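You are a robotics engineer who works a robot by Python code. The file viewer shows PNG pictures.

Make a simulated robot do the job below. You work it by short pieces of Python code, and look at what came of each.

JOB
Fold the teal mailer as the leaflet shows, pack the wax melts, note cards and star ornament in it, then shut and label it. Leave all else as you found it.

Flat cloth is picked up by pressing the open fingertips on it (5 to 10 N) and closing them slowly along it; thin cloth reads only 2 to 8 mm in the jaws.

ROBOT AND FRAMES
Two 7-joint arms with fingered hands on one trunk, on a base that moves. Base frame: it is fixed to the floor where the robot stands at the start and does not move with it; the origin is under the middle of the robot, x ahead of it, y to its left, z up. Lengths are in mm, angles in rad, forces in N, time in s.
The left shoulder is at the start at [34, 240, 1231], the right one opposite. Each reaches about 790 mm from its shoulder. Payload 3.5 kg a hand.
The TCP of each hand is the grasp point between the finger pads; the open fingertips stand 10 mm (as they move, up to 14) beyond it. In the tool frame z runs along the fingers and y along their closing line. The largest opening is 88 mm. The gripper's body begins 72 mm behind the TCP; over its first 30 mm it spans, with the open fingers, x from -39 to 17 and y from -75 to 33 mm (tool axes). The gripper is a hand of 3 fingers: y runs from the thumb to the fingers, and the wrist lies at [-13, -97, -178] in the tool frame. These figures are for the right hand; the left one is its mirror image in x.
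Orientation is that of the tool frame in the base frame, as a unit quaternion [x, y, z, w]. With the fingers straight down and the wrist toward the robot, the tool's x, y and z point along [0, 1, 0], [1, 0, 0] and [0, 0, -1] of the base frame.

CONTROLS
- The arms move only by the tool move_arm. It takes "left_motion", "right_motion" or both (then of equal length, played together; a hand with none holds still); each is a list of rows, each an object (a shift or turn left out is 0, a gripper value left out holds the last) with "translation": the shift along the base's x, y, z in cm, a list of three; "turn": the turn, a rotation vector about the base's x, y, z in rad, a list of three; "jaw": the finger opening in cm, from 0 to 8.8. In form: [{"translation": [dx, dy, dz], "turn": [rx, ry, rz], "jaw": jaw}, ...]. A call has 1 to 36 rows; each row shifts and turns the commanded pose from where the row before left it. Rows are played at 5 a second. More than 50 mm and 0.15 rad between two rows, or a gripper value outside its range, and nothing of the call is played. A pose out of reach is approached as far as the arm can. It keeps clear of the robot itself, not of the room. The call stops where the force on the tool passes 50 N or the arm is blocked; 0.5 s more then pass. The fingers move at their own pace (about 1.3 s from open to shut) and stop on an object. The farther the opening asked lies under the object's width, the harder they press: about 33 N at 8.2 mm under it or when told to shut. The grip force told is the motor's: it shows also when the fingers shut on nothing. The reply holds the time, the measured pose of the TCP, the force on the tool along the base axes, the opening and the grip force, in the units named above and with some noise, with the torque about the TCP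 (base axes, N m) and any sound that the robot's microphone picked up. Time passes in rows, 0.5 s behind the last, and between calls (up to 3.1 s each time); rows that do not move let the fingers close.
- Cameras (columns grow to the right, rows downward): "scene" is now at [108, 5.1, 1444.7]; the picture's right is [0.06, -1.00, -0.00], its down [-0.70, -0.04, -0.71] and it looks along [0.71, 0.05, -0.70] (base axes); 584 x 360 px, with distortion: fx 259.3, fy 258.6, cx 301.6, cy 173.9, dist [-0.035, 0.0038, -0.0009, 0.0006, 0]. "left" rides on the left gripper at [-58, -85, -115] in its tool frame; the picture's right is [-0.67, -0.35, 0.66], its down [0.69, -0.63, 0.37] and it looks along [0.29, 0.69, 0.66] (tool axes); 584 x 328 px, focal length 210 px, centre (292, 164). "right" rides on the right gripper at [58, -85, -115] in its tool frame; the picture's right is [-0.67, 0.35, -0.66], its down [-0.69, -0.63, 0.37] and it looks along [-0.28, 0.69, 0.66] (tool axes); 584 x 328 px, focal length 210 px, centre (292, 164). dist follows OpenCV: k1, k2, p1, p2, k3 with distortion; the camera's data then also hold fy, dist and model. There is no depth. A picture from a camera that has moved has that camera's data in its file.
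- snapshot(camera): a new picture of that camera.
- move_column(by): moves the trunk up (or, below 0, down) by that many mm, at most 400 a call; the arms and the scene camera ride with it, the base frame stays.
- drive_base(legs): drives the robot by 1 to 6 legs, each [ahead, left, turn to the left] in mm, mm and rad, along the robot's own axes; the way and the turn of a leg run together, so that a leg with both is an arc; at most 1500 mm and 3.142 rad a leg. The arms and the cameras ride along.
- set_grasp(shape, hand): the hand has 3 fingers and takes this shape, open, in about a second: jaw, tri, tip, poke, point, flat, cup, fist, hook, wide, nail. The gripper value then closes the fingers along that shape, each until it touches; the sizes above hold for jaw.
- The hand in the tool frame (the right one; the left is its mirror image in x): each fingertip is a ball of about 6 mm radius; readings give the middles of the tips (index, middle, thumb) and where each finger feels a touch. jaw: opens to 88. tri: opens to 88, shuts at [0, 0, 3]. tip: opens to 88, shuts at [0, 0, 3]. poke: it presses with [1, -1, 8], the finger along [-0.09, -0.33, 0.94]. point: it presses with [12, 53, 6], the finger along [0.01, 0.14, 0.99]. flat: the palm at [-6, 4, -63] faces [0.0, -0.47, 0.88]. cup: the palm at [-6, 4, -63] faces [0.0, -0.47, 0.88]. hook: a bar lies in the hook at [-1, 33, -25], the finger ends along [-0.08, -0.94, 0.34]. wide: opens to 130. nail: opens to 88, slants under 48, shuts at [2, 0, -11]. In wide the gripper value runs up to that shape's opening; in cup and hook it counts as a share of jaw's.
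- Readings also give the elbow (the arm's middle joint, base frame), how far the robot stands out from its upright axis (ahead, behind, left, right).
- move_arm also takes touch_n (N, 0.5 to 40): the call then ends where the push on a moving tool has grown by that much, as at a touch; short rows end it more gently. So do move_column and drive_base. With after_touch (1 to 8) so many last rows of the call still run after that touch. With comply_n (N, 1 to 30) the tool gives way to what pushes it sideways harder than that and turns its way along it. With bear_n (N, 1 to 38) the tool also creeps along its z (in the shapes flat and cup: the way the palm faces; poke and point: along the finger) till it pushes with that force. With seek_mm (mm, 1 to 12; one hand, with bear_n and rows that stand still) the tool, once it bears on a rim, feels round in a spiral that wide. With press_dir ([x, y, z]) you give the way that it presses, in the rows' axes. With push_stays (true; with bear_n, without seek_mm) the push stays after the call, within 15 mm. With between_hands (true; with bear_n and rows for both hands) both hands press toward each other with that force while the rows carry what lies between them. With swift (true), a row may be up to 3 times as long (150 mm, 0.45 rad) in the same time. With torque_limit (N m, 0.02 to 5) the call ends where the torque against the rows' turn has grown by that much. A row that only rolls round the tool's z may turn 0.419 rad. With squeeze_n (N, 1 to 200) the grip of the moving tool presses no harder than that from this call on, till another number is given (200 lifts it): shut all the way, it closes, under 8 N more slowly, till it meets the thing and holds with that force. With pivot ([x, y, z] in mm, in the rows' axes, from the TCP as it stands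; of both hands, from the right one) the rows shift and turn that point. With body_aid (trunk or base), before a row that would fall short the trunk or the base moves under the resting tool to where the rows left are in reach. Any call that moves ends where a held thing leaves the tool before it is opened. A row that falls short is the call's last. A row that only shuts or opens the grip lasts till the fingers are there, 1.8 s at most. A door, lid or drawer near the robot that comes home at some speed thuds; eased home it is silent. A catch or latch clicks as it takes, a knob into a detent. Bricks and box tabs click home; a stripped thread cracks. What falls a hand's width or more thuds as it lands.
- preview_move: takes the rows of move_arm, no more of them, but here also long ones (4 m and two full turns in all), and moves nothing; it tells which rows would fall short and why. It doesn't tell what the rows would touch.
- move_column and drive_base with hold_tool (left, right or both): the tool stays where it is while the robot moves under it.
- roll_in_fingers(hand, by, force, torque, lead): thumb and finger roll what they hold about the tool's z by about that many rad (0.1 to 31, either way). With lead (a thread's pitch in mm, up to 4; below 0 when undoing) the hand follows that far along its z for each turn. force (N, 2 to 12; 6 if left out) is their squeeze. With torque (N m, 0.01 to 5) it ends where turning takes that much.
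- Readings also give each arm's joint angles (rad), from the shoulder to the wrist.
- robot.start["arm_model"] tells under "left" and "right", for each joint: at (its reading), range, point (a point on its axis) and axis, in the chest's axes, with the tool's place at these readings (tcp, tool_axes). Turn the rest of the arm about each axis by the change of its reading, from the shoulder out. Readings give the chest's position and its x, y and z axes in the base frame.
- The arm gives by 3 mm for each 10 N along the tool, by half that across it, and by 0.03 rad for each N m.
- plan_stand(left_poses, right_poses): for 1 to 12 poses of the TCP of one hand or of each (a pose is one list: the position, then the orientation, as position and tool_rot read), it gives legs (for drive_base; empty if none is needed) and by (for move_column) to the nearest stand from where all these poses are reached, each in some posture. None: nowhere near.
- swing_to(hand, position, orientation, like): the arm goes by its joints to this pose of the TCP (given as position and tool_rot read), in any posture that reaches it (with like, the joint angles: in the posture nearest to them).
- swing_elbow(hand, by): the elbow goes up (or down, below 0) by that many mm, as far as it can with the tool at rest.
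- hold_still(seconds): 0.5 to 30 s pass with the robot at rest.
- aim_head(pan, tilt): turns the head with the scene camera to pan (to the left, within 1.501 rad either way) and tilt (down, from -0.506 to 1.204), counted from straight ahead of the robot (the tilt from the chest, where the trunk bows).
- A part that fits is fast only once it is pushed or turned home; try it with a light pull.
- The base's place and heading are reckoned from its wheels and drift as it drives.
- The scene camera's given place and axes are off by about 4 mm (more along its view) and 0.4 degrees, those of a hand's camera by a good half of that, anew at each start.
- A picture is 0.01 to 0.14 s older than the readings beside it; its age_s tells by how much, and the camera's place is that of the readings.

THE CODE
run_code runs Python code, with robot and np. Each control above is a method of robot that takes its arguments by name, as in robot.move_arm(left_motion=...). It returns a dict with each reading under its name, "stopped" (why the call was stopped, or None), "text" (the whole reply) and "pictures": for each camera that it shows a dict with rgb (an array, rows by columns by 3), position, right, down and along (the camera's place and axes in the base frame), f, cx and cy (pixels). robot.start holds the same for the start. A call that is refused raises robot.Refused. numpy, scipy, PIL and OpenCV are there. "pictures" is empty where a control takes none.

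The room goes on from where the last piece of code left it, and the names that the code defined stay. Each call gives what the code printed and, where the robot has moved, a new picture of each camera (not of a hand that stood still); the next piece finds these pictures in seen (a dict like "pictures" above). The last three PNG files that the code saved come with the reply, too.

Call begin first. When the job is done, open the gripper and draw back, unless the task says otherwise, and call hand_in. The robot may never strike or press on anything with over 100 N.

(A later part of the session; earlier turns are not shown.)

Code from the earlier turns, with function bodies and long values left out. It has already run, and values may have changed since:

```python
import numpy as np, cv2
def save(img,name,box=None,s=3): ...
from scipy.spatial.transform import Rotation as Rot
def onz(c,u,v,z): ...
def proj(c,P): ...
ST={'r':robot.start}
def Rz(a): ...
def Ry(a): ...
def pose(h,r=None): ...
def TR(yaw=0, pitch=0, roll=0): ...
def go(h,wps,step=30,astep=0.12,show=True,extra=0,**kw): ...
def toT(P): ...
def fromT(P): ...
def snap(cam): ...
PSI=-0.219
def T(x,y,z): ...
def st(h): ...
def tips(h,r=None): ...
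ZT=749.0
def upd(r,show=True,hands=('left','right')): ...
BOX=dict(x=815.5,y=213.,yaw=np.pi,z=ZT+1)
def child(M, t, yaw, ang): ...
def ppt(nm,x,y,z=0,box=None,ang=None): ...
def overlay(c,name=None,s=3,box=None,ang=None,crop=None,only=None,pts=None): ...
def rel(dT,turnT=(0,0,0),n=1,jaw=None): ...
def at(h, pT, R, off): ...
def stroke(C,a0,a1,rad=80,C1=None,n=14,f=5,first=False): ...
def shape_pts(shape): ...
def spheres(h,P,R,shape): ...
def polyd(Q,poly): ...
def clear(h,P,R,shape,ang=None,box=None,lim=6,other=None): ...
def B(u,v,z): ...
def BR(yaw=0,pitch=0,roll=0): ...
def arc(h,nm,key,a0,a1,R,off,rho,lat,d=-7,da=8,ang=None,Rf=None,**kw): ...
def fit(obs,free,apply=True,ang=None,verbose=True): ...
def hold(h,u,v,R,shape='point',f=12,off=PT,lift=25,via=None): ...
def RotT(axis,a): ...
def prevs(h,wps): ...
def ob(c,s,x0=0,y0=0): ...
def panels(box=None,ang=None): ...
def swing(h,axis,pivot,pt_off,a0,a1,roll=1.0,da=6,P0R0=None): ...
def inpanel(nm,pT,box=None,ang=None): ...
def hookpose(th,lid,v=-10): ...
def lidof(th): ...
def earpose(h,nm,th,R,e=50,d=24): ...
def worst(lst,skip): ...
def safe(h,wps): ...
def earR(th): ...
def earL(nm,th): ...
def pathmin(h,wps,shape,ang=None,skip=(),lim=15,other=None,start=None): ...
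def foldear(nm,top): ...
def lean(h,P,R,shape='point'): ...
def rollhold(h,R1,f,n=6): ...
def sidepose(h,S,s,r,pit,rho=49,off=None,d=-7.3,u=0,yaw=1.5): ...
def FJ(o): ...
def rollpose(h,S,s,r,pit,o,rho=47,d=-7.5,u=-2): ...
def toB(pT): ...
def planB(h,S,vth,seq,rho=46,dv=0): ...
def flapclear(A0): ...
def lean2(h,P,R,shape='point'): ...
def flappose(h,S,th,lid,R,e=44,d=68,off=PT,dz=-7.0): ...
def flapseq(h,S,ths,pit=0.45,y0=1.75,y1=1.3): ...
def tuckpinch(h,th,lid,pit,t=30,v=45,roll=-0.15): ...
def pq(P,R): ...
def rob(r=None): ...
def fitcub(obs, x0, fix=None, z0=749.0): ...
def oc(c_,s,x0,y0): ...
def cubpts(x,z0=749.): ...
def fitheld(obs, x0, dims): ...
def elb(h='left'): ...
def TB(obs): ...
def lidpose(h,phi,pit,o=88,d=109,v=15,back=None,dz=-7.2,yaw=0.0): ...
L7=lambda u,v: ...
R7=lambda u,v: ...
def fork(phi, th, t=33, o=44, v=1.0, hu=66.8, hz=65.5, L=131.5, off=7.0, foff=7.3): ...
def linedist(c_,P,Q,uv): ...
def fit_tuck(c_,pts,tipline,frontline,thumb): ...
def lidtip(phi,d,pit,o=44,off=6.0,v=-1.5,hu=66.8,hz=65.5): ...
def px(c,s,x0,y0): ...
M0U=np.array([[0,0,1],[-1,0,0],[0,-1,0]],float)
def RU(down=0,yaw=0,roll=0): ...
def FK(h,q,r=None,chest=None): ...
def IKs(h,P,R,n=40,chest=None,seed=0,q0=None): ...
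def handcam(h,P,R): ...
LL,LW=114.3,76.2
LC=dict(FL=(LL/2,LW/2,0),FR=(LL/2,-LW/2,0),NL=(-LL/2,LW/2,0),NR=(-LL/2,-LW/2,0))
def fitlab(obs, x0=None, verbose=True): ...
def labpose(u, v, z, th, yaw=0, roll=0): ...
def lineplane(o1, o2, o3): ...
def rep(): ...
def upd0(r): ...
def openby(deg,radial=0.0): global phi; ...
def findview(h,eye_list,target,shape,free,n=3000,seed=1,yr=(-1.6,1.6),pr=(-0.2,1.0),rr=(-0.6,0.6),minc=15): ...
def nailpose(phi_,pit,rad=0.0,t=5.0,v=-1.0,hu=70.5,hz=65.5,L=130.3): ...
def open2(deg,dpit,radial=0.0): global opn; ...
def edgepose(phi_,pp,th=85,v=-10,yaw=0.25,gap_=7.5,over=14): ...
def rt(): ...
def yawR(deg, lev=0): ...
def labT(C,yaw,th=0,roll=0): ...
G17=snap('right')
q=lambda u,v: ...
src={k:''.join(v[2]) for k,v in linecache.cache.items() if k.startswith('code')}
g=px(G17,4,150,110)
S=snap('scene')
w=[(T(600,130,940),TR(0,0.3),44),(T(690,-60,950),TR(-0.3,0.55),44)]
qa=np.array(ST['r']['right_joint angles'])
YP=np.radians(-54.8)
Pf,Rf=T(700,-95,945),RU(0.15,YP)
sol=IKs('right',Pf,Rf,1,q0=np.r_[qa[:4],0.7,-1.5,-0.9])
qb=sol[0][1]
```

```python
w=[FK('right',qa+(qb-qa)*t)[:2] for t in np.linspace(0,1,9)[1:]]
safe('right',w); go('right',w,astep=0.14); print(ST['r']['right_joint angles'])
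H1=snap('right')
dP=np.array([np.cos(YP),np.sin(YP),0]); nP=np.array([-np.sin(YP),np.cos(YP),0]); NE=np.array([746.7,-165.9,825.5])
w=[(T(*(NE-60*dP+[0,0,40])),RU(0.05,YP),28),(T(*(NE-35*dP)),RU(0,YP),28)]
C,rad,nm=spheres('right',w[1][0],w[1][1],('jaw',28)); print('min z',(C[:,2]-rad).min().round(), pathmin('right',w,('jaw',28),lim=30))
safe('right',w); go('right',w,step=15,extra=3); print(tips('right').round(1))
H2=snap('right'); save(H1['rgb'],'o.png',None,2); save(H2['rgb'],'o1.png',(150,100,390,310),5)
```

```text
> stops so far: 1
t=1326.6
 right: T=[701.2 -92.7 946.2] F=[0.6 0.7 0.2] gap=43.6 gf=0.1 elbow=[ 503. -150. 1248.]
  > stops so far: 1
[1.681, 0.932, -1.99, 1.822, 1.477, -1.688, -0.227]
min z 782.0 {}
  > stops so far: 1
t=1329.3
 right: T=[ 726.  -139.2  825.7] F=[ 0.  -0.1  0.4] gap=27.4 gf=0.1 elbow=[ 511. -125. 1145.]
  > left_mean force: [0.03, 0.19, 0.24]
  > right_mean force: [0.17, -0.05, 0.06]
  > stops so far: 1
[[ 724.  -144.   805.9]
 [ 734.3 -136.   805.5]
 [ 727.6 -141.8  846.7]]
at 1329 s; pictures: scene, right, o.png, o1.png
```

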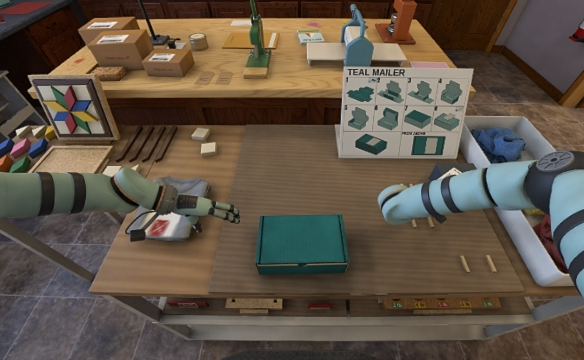

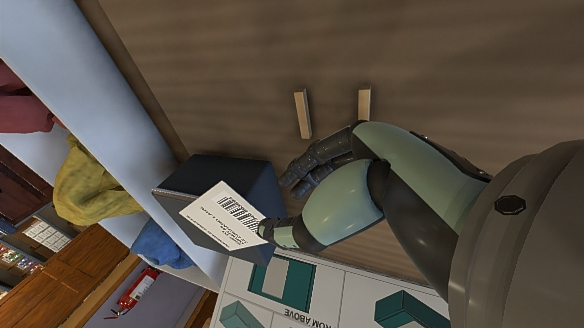

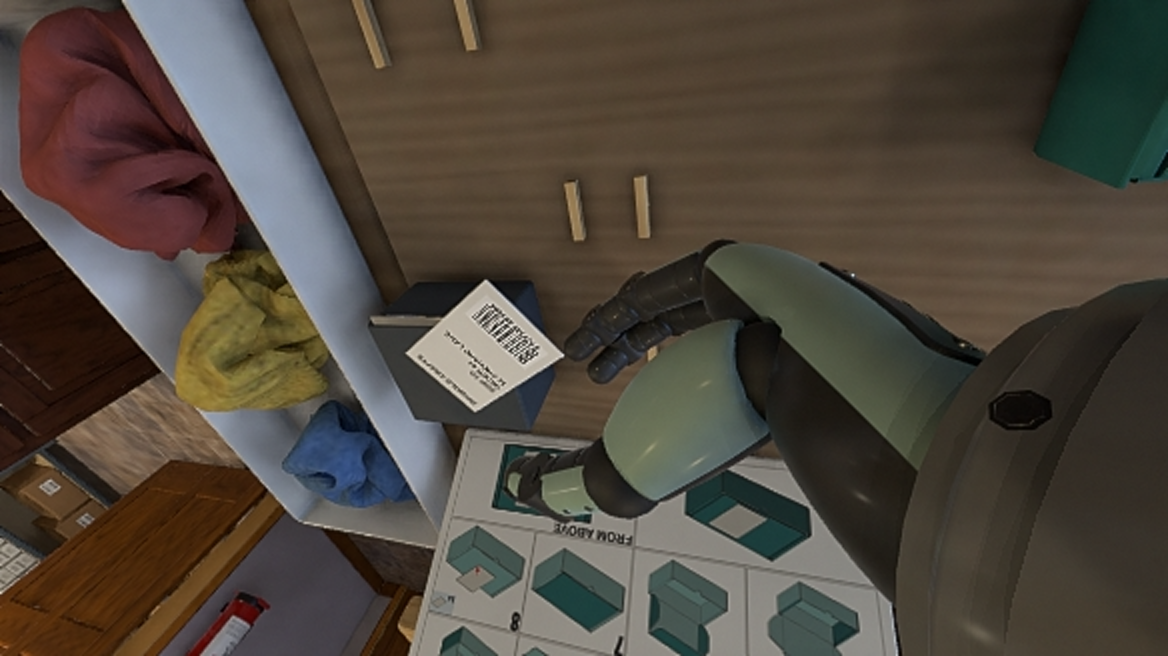

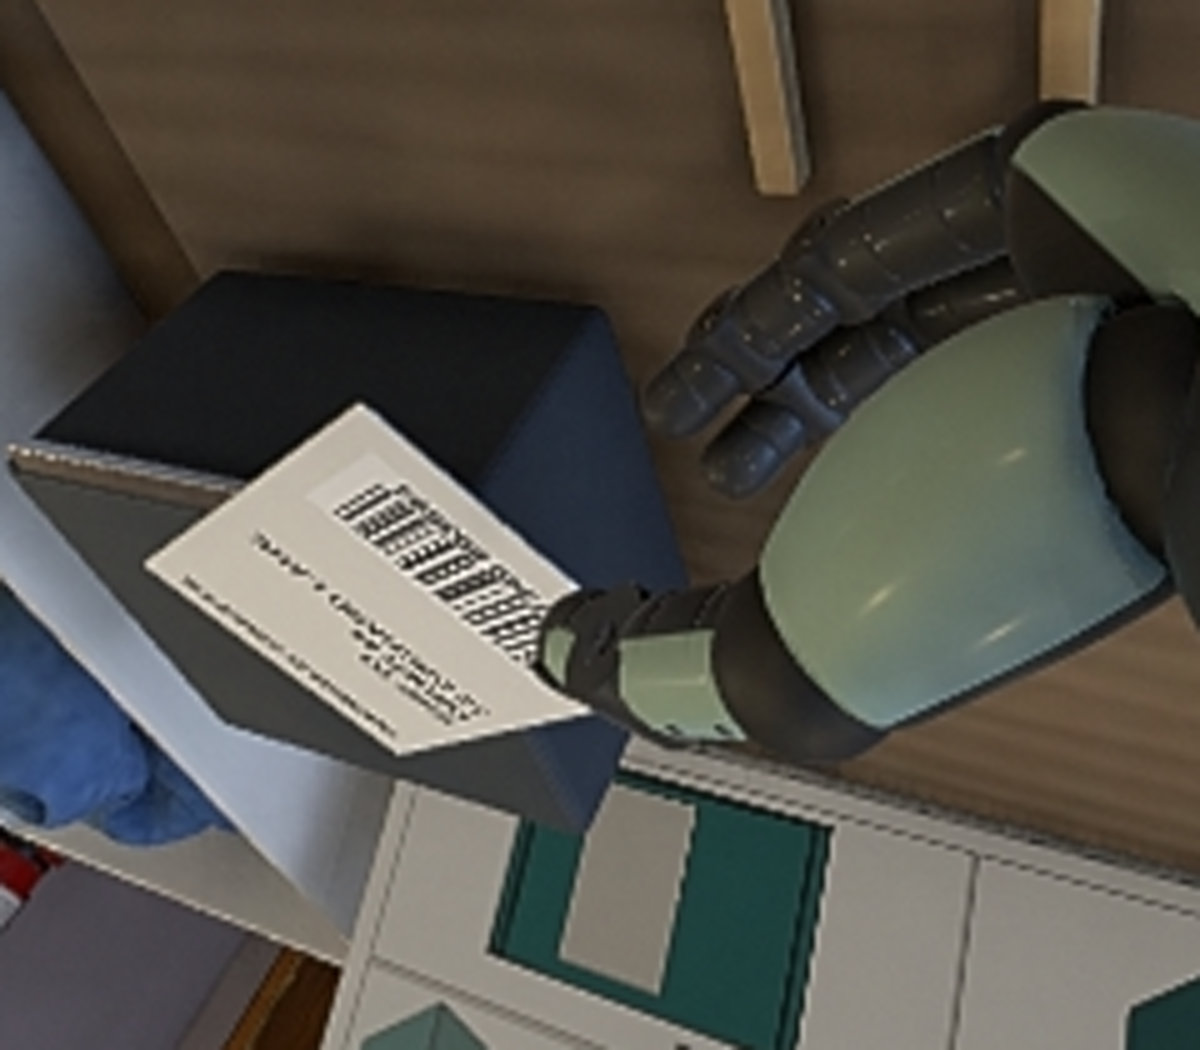

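```python
h1=px(H1,2,0,0); h2=px(H2,5,150,100); g=px(G17,4,150,110)
o1=[('NR',h1(486,280)),('FR',h1(405,352)),('FL',h1(475,412)),('NL',h1(564,354))]
o2=[('NR',h2(359,403)),('FR',h2(145,567)),('FL',h2(400,755))]
o3=[('NL',g(472,131)),('NR',g(237,437)),('FR',g(835,829))]
for o in (o1,o2,o1+o2,o1+o2+o3):
    cP,MP=fitlab(o,x0=[779,-213,826,0,0,-0.96]); print('   near edge',(cP+MP@[-LL/2,0,0]).round(1))
print(toT(onz(*h2(359,403),825.5)).round(1))
```

```text
centre [ 778.4 -214.3  824.1] yaw,pitch(down),roll deg [-54.8  -0.7  -0.5] res [0.37 0.48 0.42 0.32]
   near edge [ 745.4 -167.7  823.4]
centre [ 777.1 -212.7  825.4] yaw,pitch(down),roll deg [-54.3  -0.4   0.1] res [0. 0. 0.]
   near edge [ 743.8 -166.3  825. ]
centre [ 778.  -213.8  824.7] yaw,pitch(down),roll deg [-54.4  -0.6  -0. ] res [0.56 0.68 0.21 0.35 0.09 0.09 0.39]
   near edge [ 744.7 -167.3  824.2]
centre [ 778.9 -212.9  825.8] yaw,pitch(down),roll deg [-54.6  -0.2   0.1] res [0.68 1.32 0.67 1.67 2.37 0.92 0.73 1.55 1.47 1.6 ]
   near edge [ 745.8 -166.4  825.6]
[ 712.2 -187.8  825.5]
at 1329 s; pictures: none, as the robot has not moved
```

```python
YP=np.radians(-54.5); dP=np.array([np.cos(YP),np.sin(YP),0]); NE=np.array([744.6,-167.0,825.0])
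w=[(T(*(NE+2.5*dP)),RU(0,YP),28)]
go('right',w,step=6,extra=4,touch_n=5); print(tips('right').round(1))
H3=snap('right'); h3=px(H3,6,170,110); save(H3['rgb'],'o.png',(170,110,370,300),6)
print('depth of tips past the edge',((tips('right')-NE)@dP).round(1))
```

```text
> stops so far: 1
t=1331.8
 right: T=[ 746.5 -168.9  825.5] F=[ 0.1 -0.8  0.4] gap=27.4 gf=0.1 elbow=[ 504. -134. 1144.]
  > left_mean force: [0.19, 0.34, 0.05]
  > right_mean force: [-0.29, 0.34, 0.02]
  > stops so far: 1
[[ 744.3 -173.7  805.7]
 [ 754.7 -165.7  805.2]
 [ 748.4 -171.5  846.5]]
depth of tips past the edge [5.3 4.7 5.9]
at 1332 s; pictures: scene, right, o.png
```

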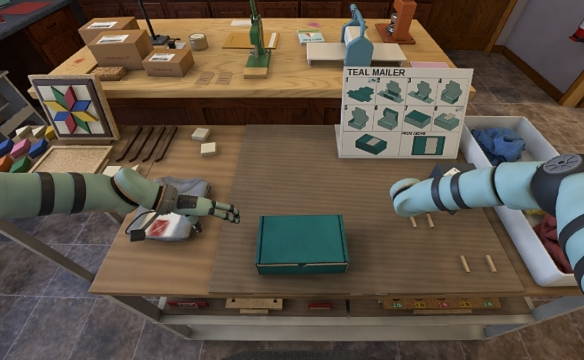

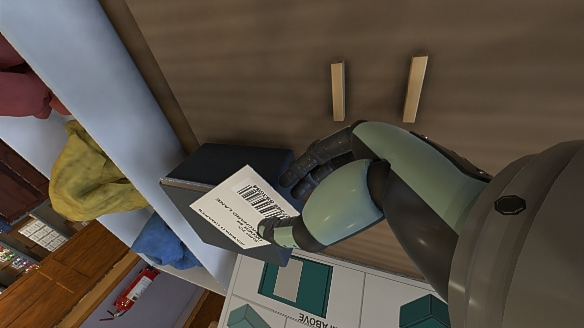

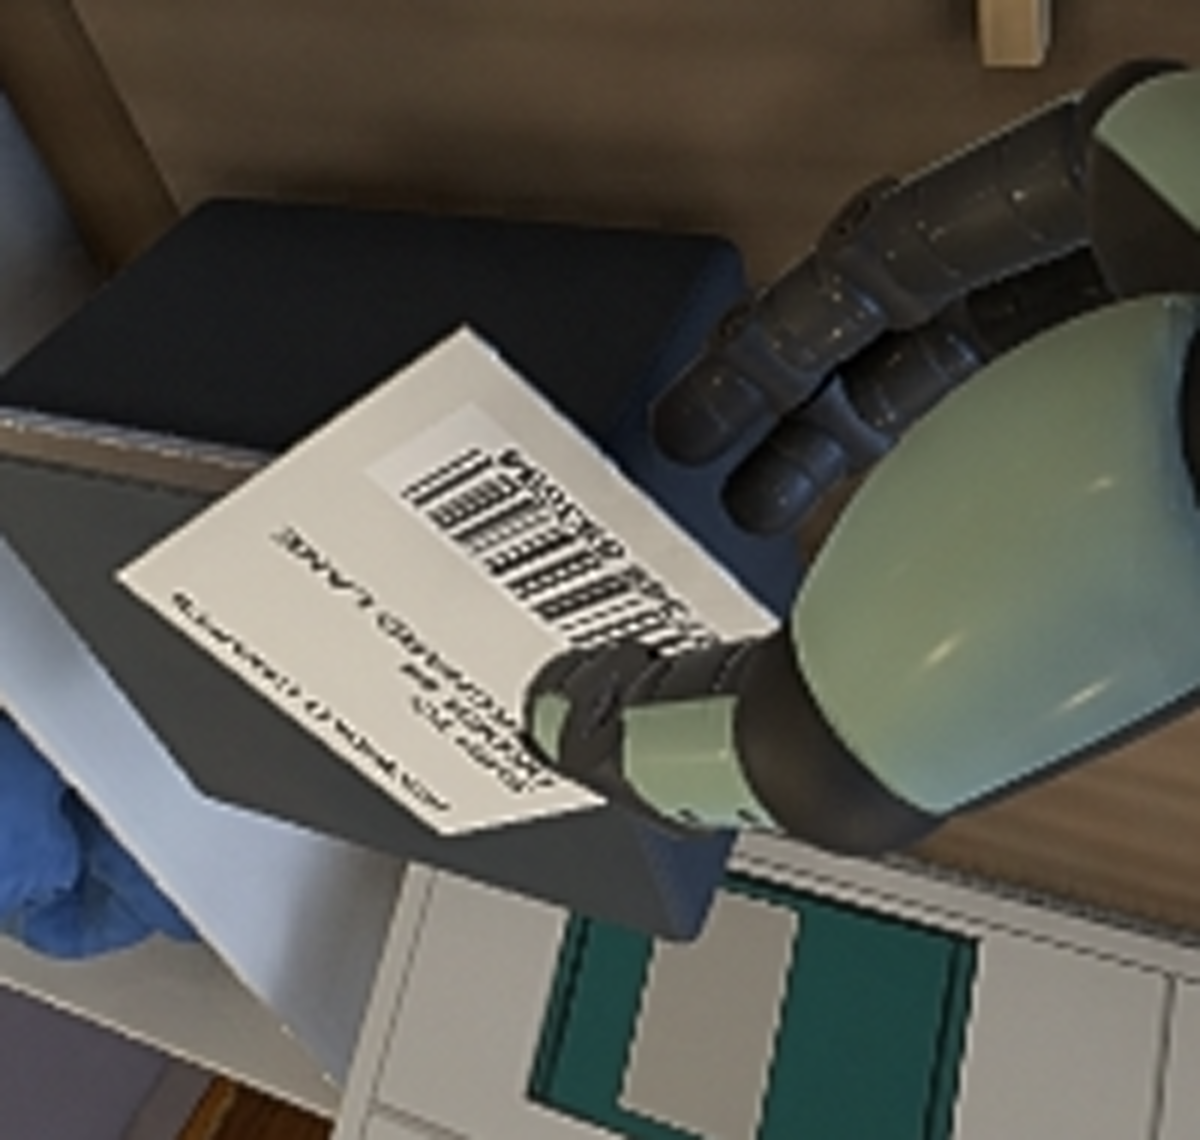

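```python
cP,MP=fitlab([('NR',h3(465,325)),('FR',h3(117,577)),('FL',h3(445,835))]+o1+o2,x0=[779,-213,826,0,0,-0.96]); ne=cP+MP@[-LL/2,0,0]; print(ne.round(1),((tips('right')-ne)@dP).round(1))
r=robot.move_arm(right_motion=[{'jaw':1.2}]+[{}]*2+[{'jaw':0.6}]+[{}]*2+[{'jaw':0.0}]+[{}]*10,squeeze_n=15)
upd(r,True,('right',)); print(tips('right').round(1),r['right_fingertips'])
H4=snap('right'); save(H4['rgb'],'o.png',(170,110,370,300),6)
r=upd(robot.move_arm(right_motion=rel([0,0,7],n=4)+[{}]*6),True,('right',))
H5=snap('right'); save(H5['rgb'],'o1.png',(170,110,370,300),6)
```

```text
centre [ 778.1 -213.5  824.8] yaw,pitch(down),roll deg [-54.4  -0.5   0.1] res [0.41 0.35 0.26 0.47 0.8  0.31 0.5  0.38 0.13 0.18]
[ 744.8 -167.   824.3] [5.2 4.6 5.7]
t=1336.3
 right: T=[ 746.5 -168.9  825.5] F=[ 0.2  0.5 -0.3] gap=2.7 gf=14.8 elbow=[ 504. -134. 1144.]
  > left_mean force: [0.02, -0.01, 0.05]
  > right_mean force: [0.02, -0.06, 0.17]
  > right_touch: [[3.9, 1.4, 2.4], [-8.5, 2.0, 1.8], [1.0, 1.1, 1.9]]
  > stops so far: 1
[[ 744.6 -172.9  820.9]
 [ 755.8 -165.   820.2]
 [ 746.2 -170.7  828.8]] [[3.9, 4.6, 2.2], [-9.8, 5.3, 2.3], [1.3, -3.3, 1.3]]
t=1338.4
 right: T=[ 747.1 -167.4  832.9] F=[ 1.1 -0.5  0.7] gap=2.7 gf=15.3 elbow=[ 504. -135. 1150.]
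  > left_mean force: [-0.04, 0.06, -0.04]
  > right_mean force: [-0.29, 0.08, 0.05]
  > right_touch: [[3.5, 0.8, 2.3], [-8.9, 1.5, 2.6], [1.3, 1.0, 1.6]]
  > stops so far: 1
at 1338 s; pictures: scene, right, o.png, o1.png
```

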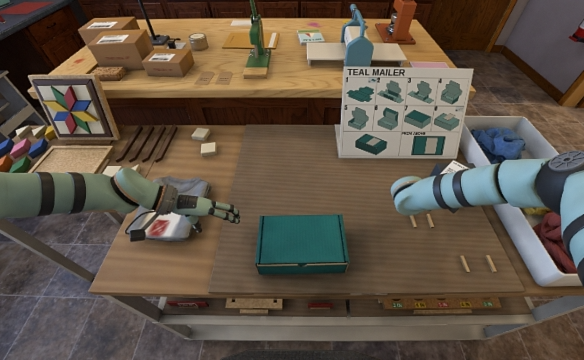

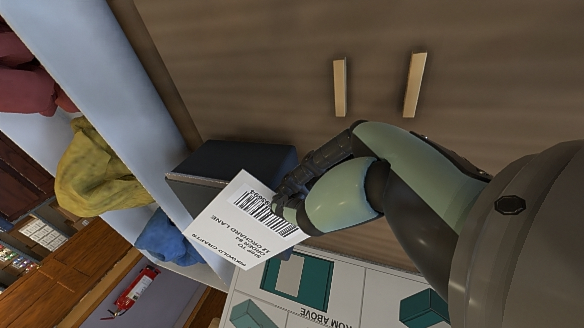

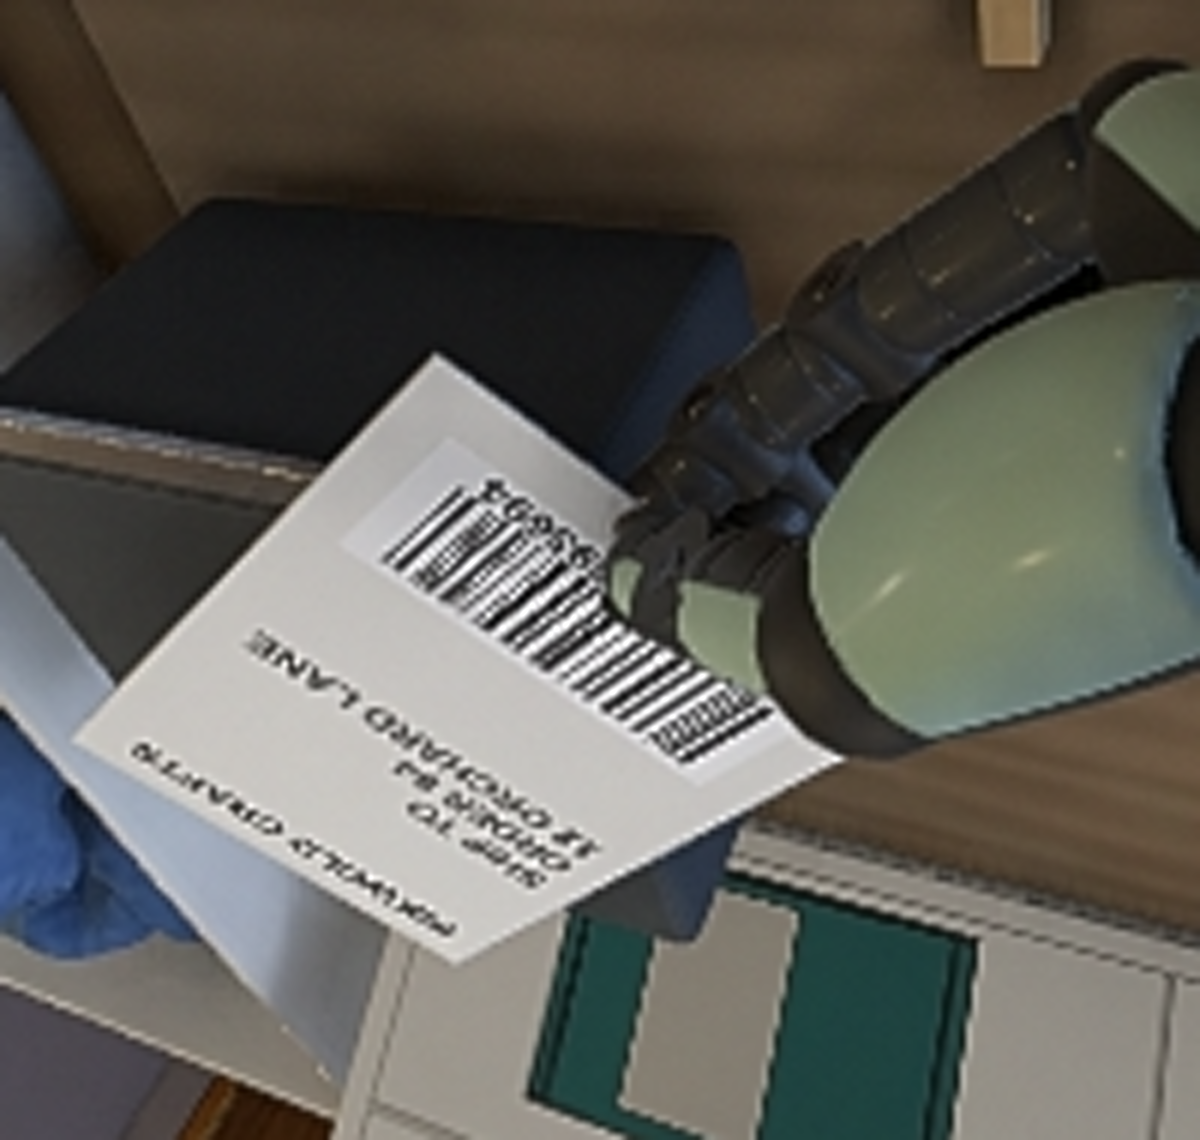

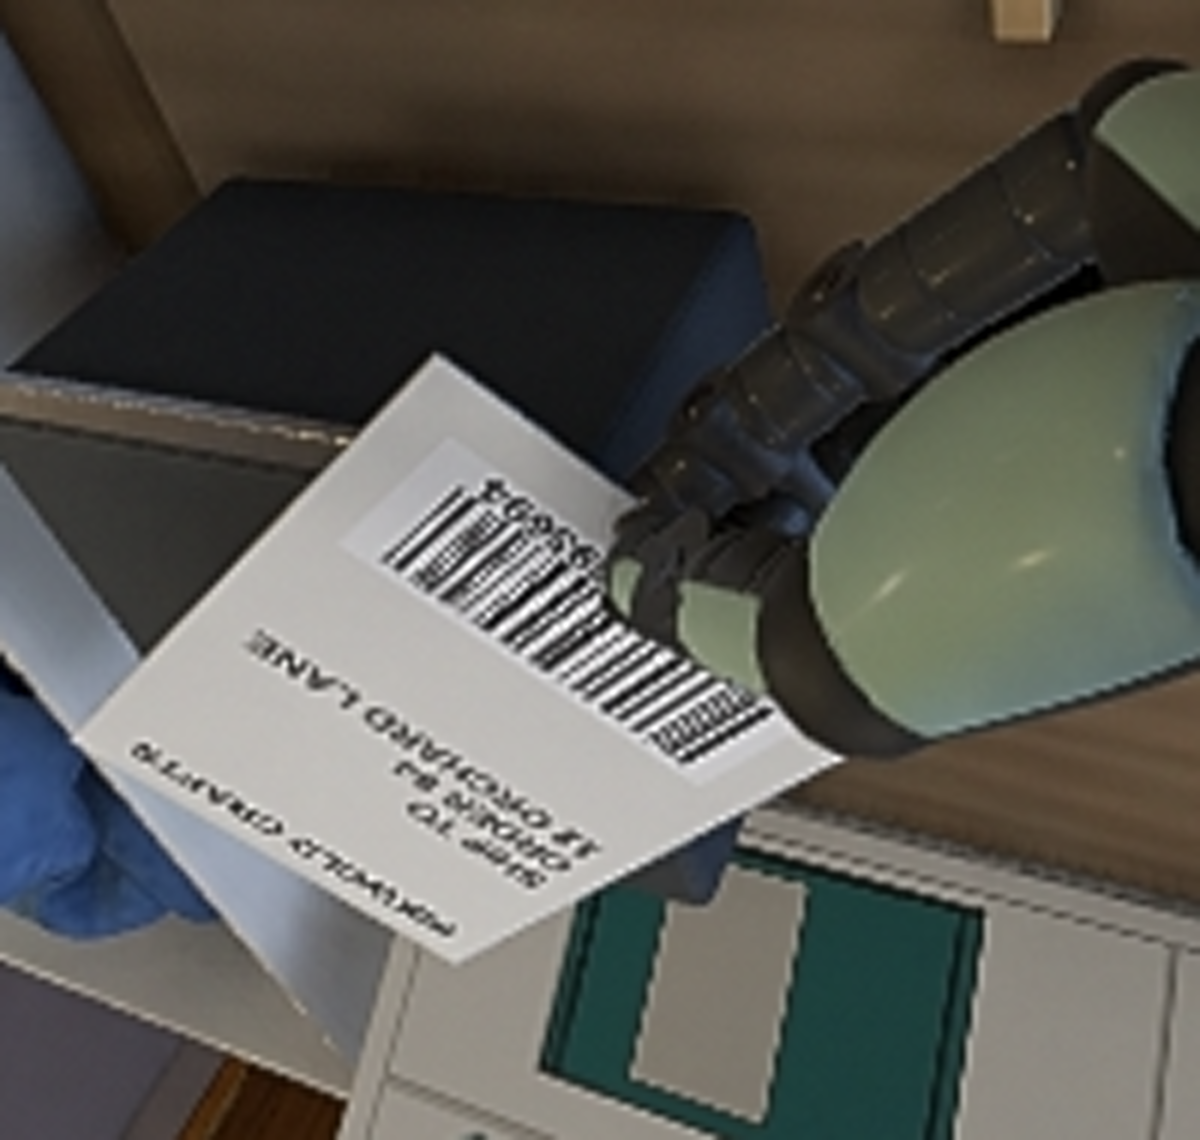

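```python
h5=px(H5,6,170,110); P,R=pose('right')
cT,MT=fitlab([('NR',h5(435,352)),('FR',h5(74,740)),('FL',h5(457,965))],x0=np.r_[778,-213,845,Rot.from_matrix(Rz(YP)@Ry(-0.25)).as_rotvec()])
Lc=R.T@(fromT(cT)-P); LM=R.T@Rz(PSI)@MT
print('TCP in label frame',(LM.T@(-Lc)).round(1)); print([ (LM.T@(np.array(t)-Lc)).round(1) for t in ST['r']['right_fingertips']]); print(LM.round(3))
print('NL pixel',((proj(H5,fromT(cT+MT@np.array(LC['NL'])))[0]-[170,110])*6).round())
print(np.array(shape_pts(('jaw',8))[0]).round(1),np.array(shape_pts(('jaw',8))[2]).round(1))
for th in (8,12):
    Pp,Rp=labpose(57,-19.7,67,th); print(th,toB(toT(Pp)).round(1),Rot.from_matrix(Rz(-PSI-BOX['yaw'])@Rp@M0U.T).as_euler('ZYX',degrees=True).round(1),clear('right',Pp,Rp,('jaw',0),lim=15))
```

```text
centre [ 782.4 -209.4  842.5] yaw,pitch(down),roll deg [-48.1 -11.3  -3.8] res [0. 0. 0.]
TCP in label frame [-55.7   1.6   1.5]
[array([-54.9,  -2.2,  -3.6]), array([-53.4,  11.5,  -3.7]), array([-53.9,   0. ,   4.4])]
[[-0.109 -0.993 -0.04 ]
 [-0.201  0.061 -0.978]
 [ 0.974 -0.098 -0.206]]
NL pixel [916. 707.]
[[  5.   24.  -70. ]
 [  5.   14.4 -31.2]
 [  5.   11.4 -10.2]
 [  5.   10.    2.9]] [[  0.  -25.  -86. ]
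 [  0.  -29.  -43.4]
 [  0.  -16.2 -16.2]
 [  0.  -10.9   2.8]]
8 [-54.5 -18.1  84.2] [-6.  19.8  1.5] [('front', 'idx2', 7.5), ('front', 'idx3', 7.5), ('front', 'mid1', 13.3), ('front', 'mid2', -0.5), ('front', 'mid3', -0.5), ('lid', 'idx2', 6.8), ('lid', 'idx3', 4.9), ('lid', 'mid2', -2.4), ('lid', 'mid3', -2.4), ('tuck', 'idx2', 6.8), ('tuck', 'idx3', 6.8), ('tuck', 'mid2', -2.4), ('tuck', 'mid3', -2.4)]
12 [-53.  -18.1  92. ] [-6.2 23.8  1. ] [('front', 'mid2', 7.5), ('front', 'mid3', 7.5), ('lid', 'idx3', 12.7), ('lid', 'mid2', 5.9), ('lid', 'mid3', 5.9), ('tuck', 'mid2', 5.9), ('tuck', 'mid3', 5.9)]
at 1338 s; pictures: none, as the robot has not moved
```

```python
P,R=pose('right')
P1,R1=labpose(57,-19.7,92,12)
w=[(P+fromT([-12,18,25]),R),(T(690,-60,885),RU(0.25,-0.6)),(T(600,110,885),RU(0.35,-0.15)),(P1,R1)]
print(pathmin('right',w,('jaw',0),lim=30,other=('left',*pose('left'),('jaw',88)))); safe('right',w)
go('right',w,step=16,astep=0.05,extra=3); print(ST['r']['right_joint angles'])
H6=snap('right'); H6L=snap('left'); H6S=snap('scene')
save(H6['rgb'],'o.png',(130,60,430,328),4); save(H6L['rgb'],'o1.png',(250,20,450,220),6)
```

```text
{}
  > stops so far: 1
t=1346.5
 right: T=[553.7 210.5 864.4] F=[-0.5 -0.   1.3] gap=2.1 gf=15.1 elbow=[ 538.    7. 1178.]
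  > left_mean force: [0.0, 0.02, 0.06]
  > right_mean force: [-0.21, 0.0, 0.06]
  > right_touch: [[5.4, 0.1, 1.6], [-8.6, 2.6, 1.7], [2.4, -0.1, 1.5]]
  > stops so far: 1
[1.606, 0.337, -1.899, 2.056, 1.279, -1.658, -0.251]
at 1346 s; pictures: scene, right, o.png, o1.png
```

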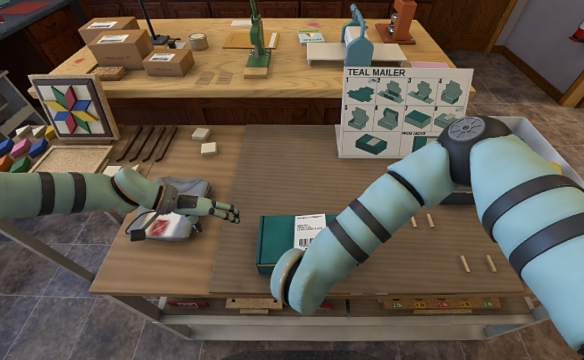

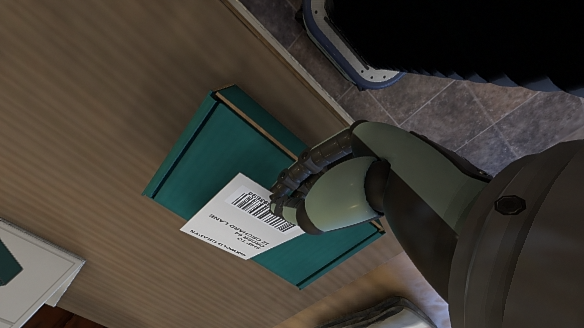

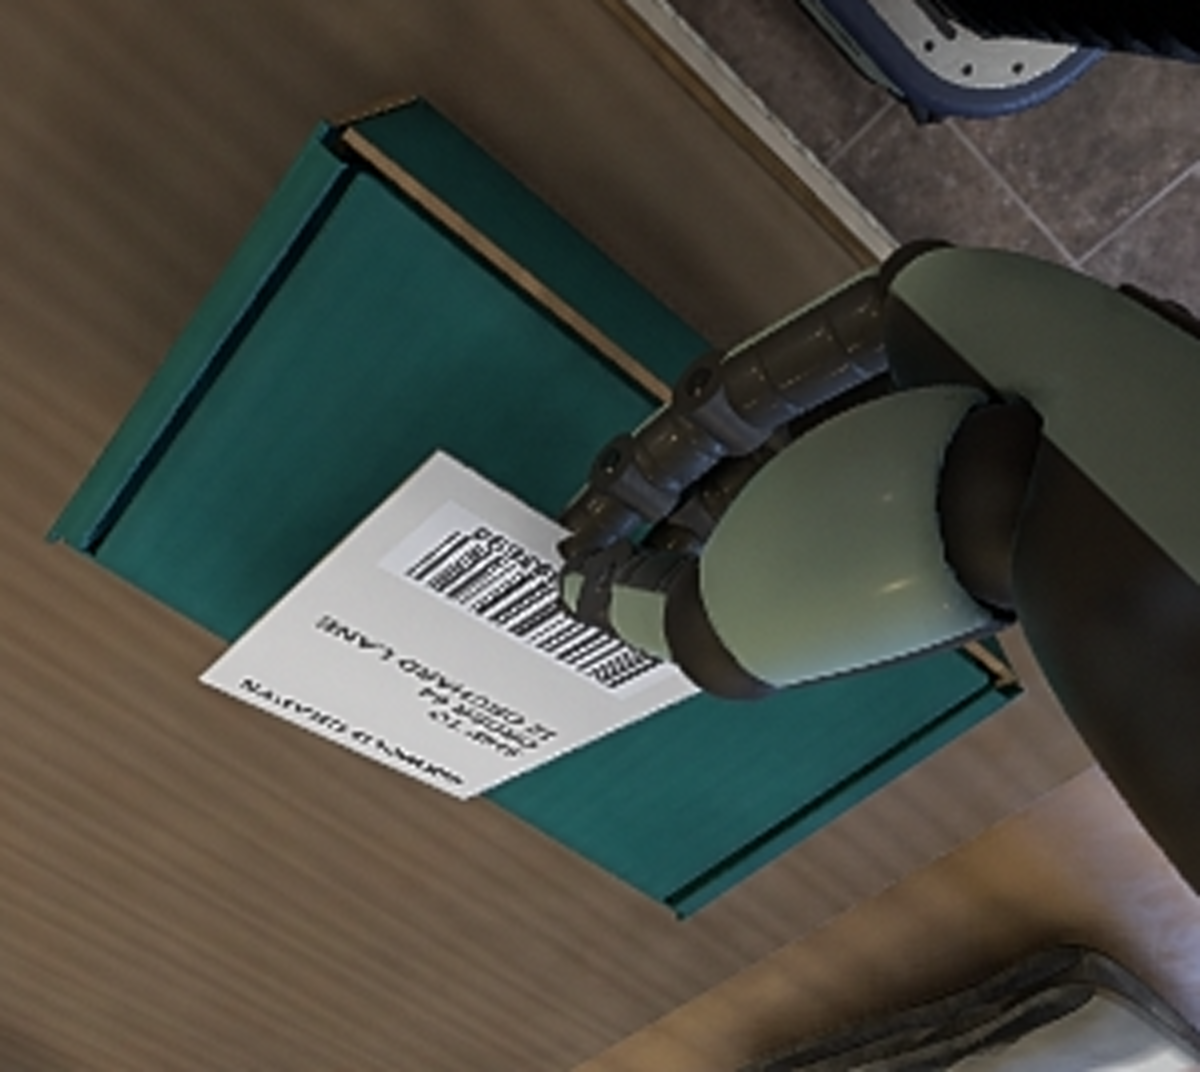

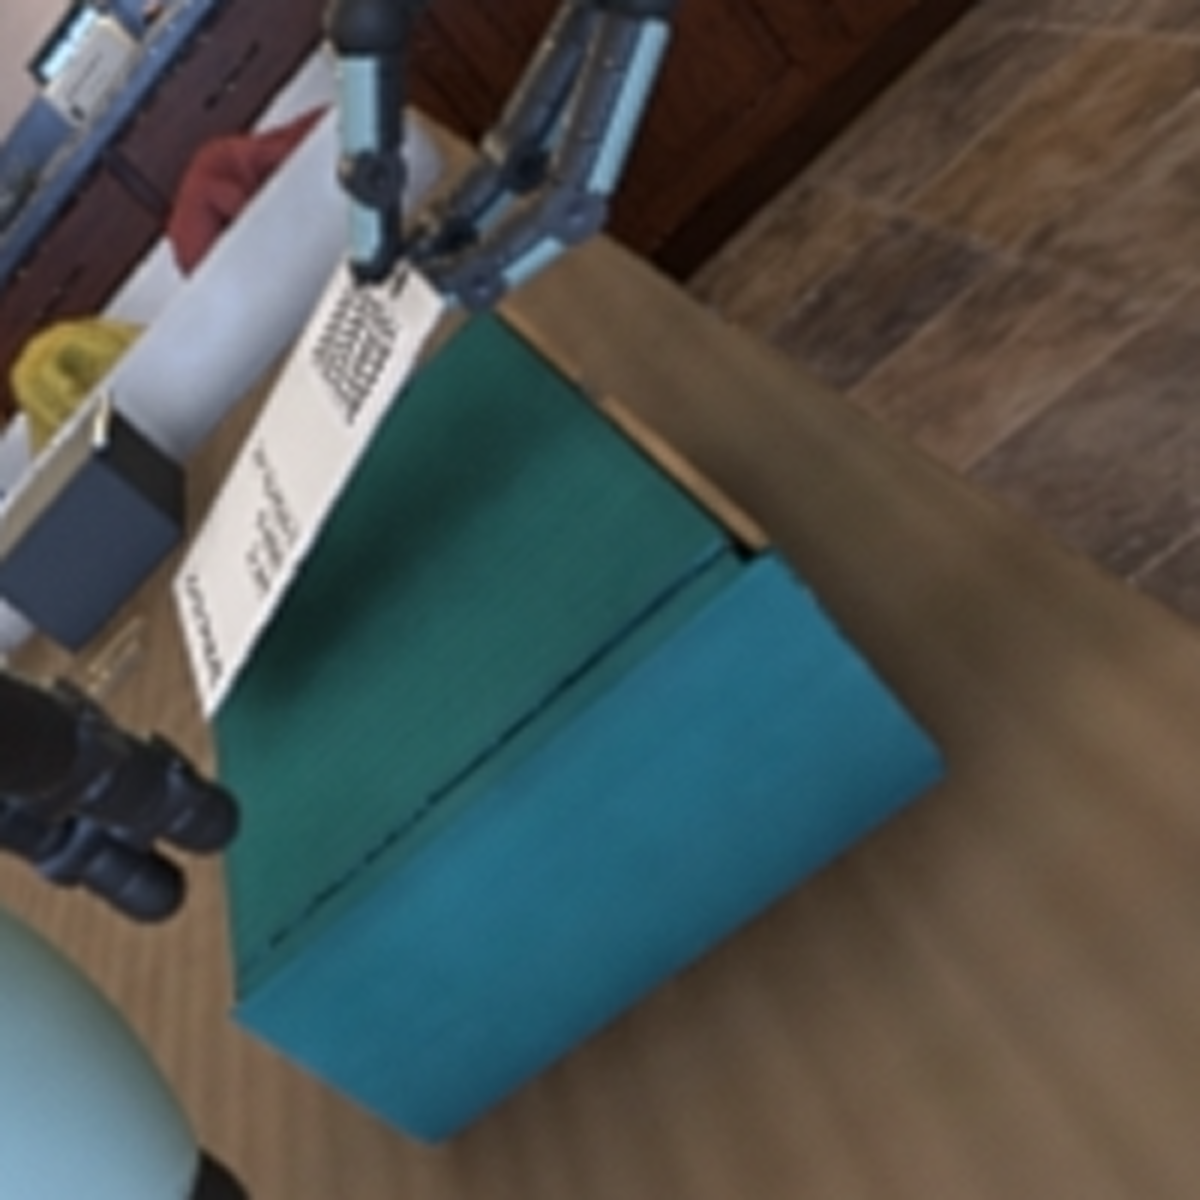

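```python
h6=px(H6,4,130,60); l6=px(H6L,6,250,20)
for nm,o in dict(sLfront=[h6(1022,690),l6(775,550)],sLback=[h6(680,920),l6(233,1016)],lidFL=[h6(990,680),l6(730,548)],lidFR=[h6(357,167),l6(490,312)],lidBL=[h6(680,902),l6(250,965)],FRlab=[h6(200,682),l6(174,583)],FLlab=[h6(464,800),l6(210,718)]).items(): print(nm,TB(o))
for z in (66.7,68):
    cs=np.array([toB(toT(onz(*h6(*p),ZT+z))) for p in [(322,122),(47,540),(680,920),(1022,690)]]); print(z,cs.round(1).tolist(),cs.mean(0).round(1))
    cs=np.array([toB(toT(onz(*h6(*p),ZT+z))) for p in [(357,167),(92,556),(680,902),(990,680)]]); print('  lid',cs.round(1).tolist(),cs.mean(0).round(1))
P,R=pose('right'); x0=np.r_[toT(P+R@Lc),Rot.from_matrix(Rz(-PSI)@R@LM).as_rotvec()]
oR=[('NR',h6(440,449)),('FR',h6(200,682)),('FL',h6(464,800))]; oL=[('FR',l6(174,583)),('FL',l6(210,718)),('NL',l6(447,304))]
for o in (oR,oR+oL):
    cT,MT=fitlab(o,x0=x0); print('  far edge',toB(cT+MT@[LL/2,0,0]).round(1),'near',toB(cT-MT@[LL/2,0,0]).round(1))
print([toB(t).round(1) for t in tips('right')])
```

```text
sLfront (array([-66.7, 106.8,  66.2]), array([0.7, 0.7]))
sLback (array([ 70.2, 107.8,  66. ]), array([0.6, 0.6]))
lidFL (array([-62.6,  97.6,  66.6]), array([1.4, 1.4]))
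lidFR (array([ -62.7, -101.6,   66.2]), array([1.4, 1.4]))
lidBL (array([ 61.8, 100. ,  67.8]), array([1., 1.]))
FRlab (array([ 56. , -60.6,  91.5]), array([1.4, 1.4]))
FLlab (array([55.6, 14.9, 81.4]), array([0.7, 0.7]))
66.7 [[-67.1, -111.2, 66.7], [68.2, -111.1, 66.7], [68.4, 106.6, 66.7], [-67.6, 106.2, 66.7]] [ 0.5 -2.4 66.7]
  lid [[-64.3, -101.3, 66.7], [64.9, -100.3, 66.7], [61.6, 100.5, 66.7], [-64.1, 97.4, 66.7]] [-0.5 -0.9 66.7]
68 [[-67.5, -110.9, 68.0], [66.7, -110.8, 68.0], [66.9, 105.3, 68.0], [-68.1, 104.9, 68.0]] [-0.5 -2.9 68. ]
  lid [[-64.8, -101.0, 68.0], [63.4, -100.0, 68.0], [60.2, 99.2, 68.0], [-64.6, 96.1, 68.0]] [-1.5 -1.4 68. ]
centre [606.9 209.3 848.6] yaw,pitch(down),roll deg [ 0.1 14.6 -7.2] res [0. 0. 0.]
  far edge [ 55.6 -22.7  85.2] near [-55.  -19.7 114. ]
centre [606.8 209.2 849.7] yaw,pitch(down),roll deg [-0.1 14.9 -6.6] res [0.61 0.33 0.91 1.54 0.4  1.21]
  far edge [ 55.4 -23.   86. ] near [-55.  -19.7 115.5]
[array([-52.7, -25.1, 111.7]), array([-51.8,  -9.3, 107.4]), array([-50.5, -20.1, 117.9])]
at 1346 s; pictures: none, as the robot has not moved
```

```python
P,R=pose('right'); Lc=R.T@(fromT(cT)-P); LM=R.T@Rz(PSI)@MT
cB=B(1.0,-1.7,0); BOX.update(x=float(cB[0]),y=float(cB[1])); print(BOX)
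P1,R1=labpose(57,-19.7,71.5,13)
print(Rot.from_matrix(Rz(-PSI-BOX['yaw'])@R1@M0U.T).as_euler('ZYX',degrees=True).round(1),[toB(toT(P1+R1@np.array(t))).round(1) for t in ST['r']['right_fingertips']],clear('right',P1,R1,('jaw',0),lim=12))
Pm,Rm=labpose(57,-19.7,80,14)
safe('right',[(Pm,Rm),(P1,R1)]); go('right',[(Pm,Rm),(P1,R1)],step=4,astep=0.03,extra=3); print(ST['r']['right_fingertips'])
H7=snap('right'); H7L=snap('left')
save(H7['rgb'],'o.png',(130,60,430,328),4); save(H7L['rgb'],'o1.png',(260,30,420,190),7)
```

```text
{'x': 607.0488726195431, 'y': 228.82971073523993, 'yaw': 0.029, 'z': 750.0, 'rx': 0.0, 'ry': 0.0}
[-3.1 22.2  8.5] [array([-51.9, -24.7,  92.9]), array([-50.9,  -8.5,  90.5]), array([-49.9, -20.4,  99.7])] []
  > stops so far: 1
t=1348.6
 right: T=[556.6 207.8 847.9] F=[0.2 1.1 0.3] gap=1.8 gf=15.0 elbow=[ 537.  -13. 1156.]
  > left_mean force: [-0.06, -0.41, 0.26]
  > right_mean force: [0.33, -0.25, -0.14]
  > right_touch: [[3.1, 0.3, 2.6], [-8.3, 0.6, 0.9], [1.5, 1.0, 1.1]]
  > stops so far: 1
[[1.7, 4.4, 3.0], [-9.4, 4.9, 2.2], [1.3, -3.3, 1.3]]
at 1349 s; pictures: scene, right, o.png, o1.png
```

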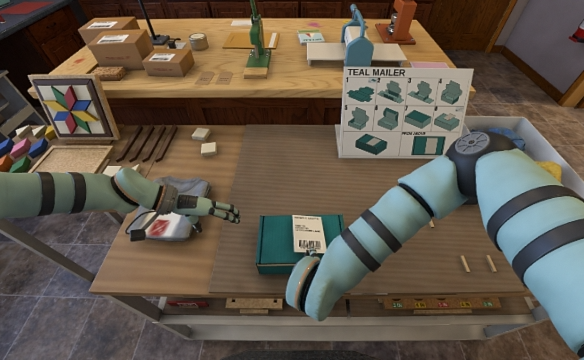

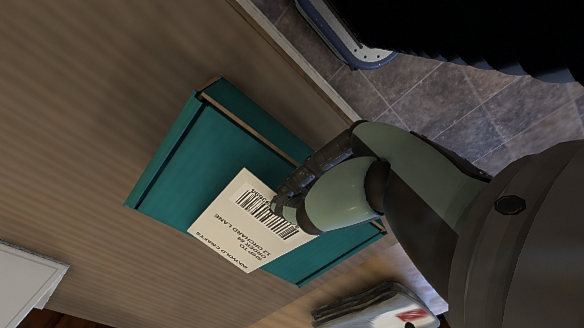

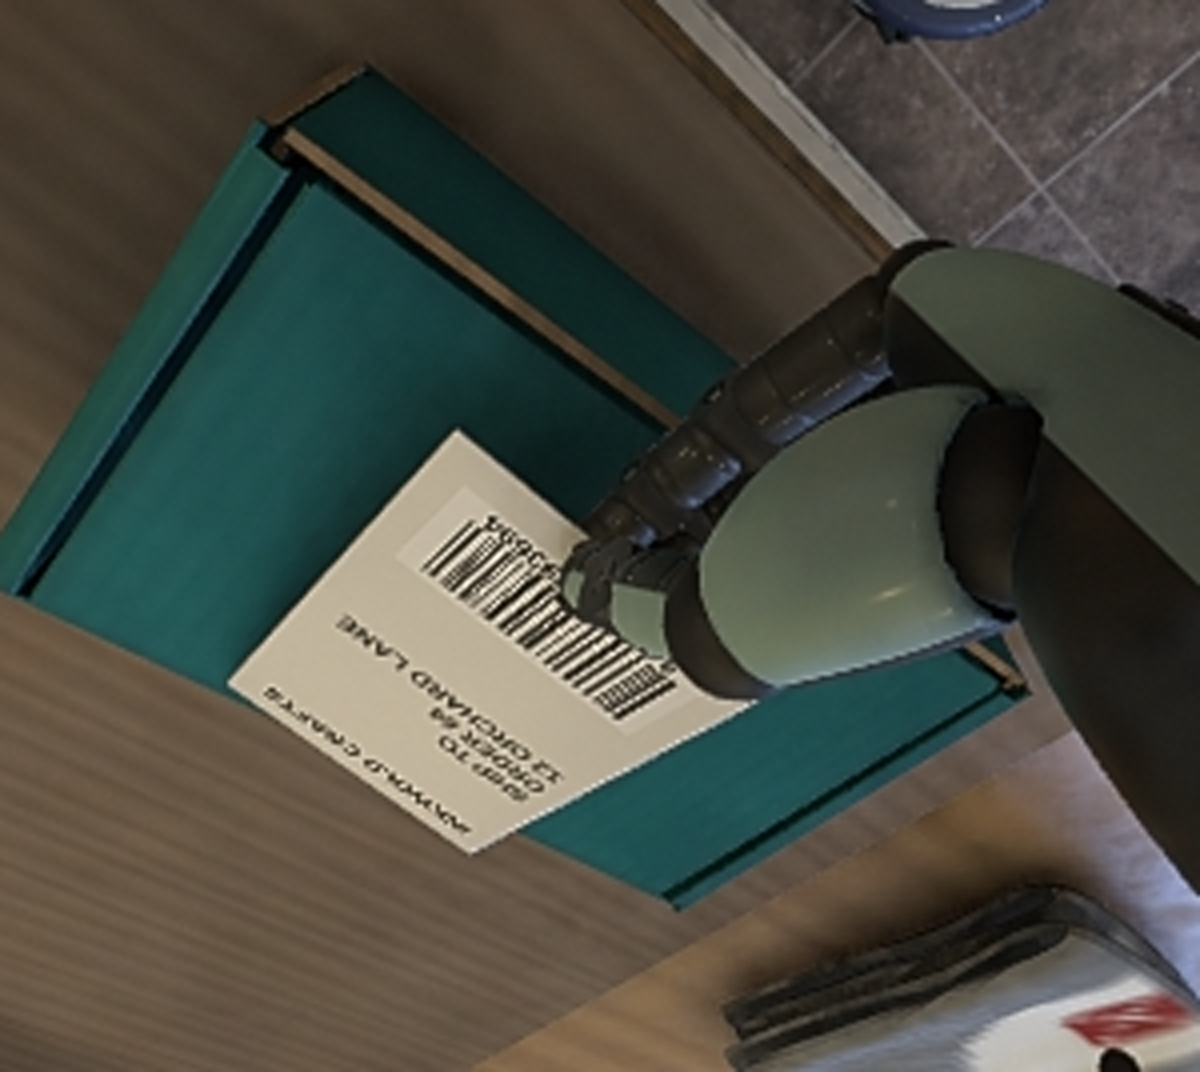

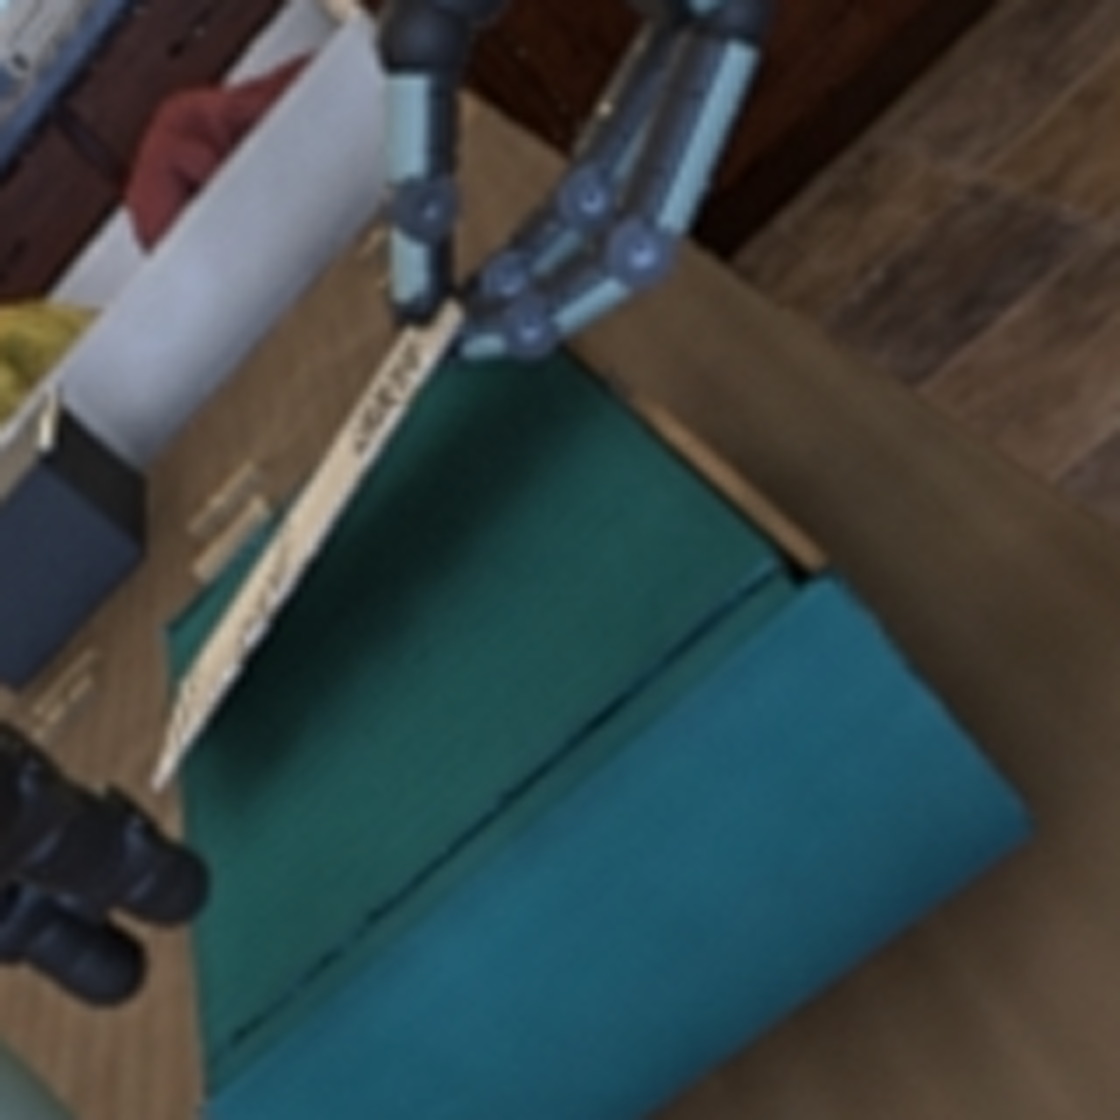

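```python
h7=px(H7,4,130,60); l7=px(H7L,7,260,30)
P,R=pose('right'); x0=np.r_[toT(P+R@Lc),Rot.from_matrix(Rz(-PSI)@R@LM).as_rotvec()]
oR=[('NR',h7(458,429)),('FR',h7(227,685)),('FL',h7(471,853))]; oL=[('FR',l7(184,682)),('FL',l7(156,791)),('NL',l7(463,314))]
def showlab(cT,MT): print('  ',{k:toB(cT+MT@np.array(v)).round(1).tolist() for k,v in LC.items()})
for o in (oR,oR+oL):
    cT,MT=fitlab(o,x0=x0); showlab(cT,MT)
print('tips in label frame',[(MT.T@(t-cT)).round(1) for t in tips('right')])
print([toB(t).round(1) for t in tips('right')])
```

```text
centre [608.9 211.3 836.6] yaw,pitch(down),roll deg [ 4.  10.7 11.1] res [0. 0. 0.]
   {'FL': [57.2, 22.2, 84.2], 'FR': [57.6, -52.6, 69.8], 'NL': [-55.0, 17.5, 105.4], 'NR': [-54.6, -57.3, 91.0]}
centre [610.2 211.7 836. ] yaw,pitch(down),roll deg [ 4.  10.7 11.6] res [0.69 0.12 0.7  1.32 0.82 1.01]
   {'FL': [58.6, 22.4, 84.0], 'FR': [58.8, -52.3, 68.9], 'NL': [-53.6, 17.8, 105.1], 'NR': [-53.4, -56.9, 90.0]}
tips in label frame [array([-53.1,  -1.9,  -3. ]), array([-52.6,   9.2,  -3.8]), array([-53.3,  -1.2,   4.8])]
[array([-50.1, -20.7,  93.5]), array([-49.8,  -9.6,  94.9]), array([-48.8, -21.5, 101.2])]
at 1349 s; pictures: none, as the robot has not moved
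```

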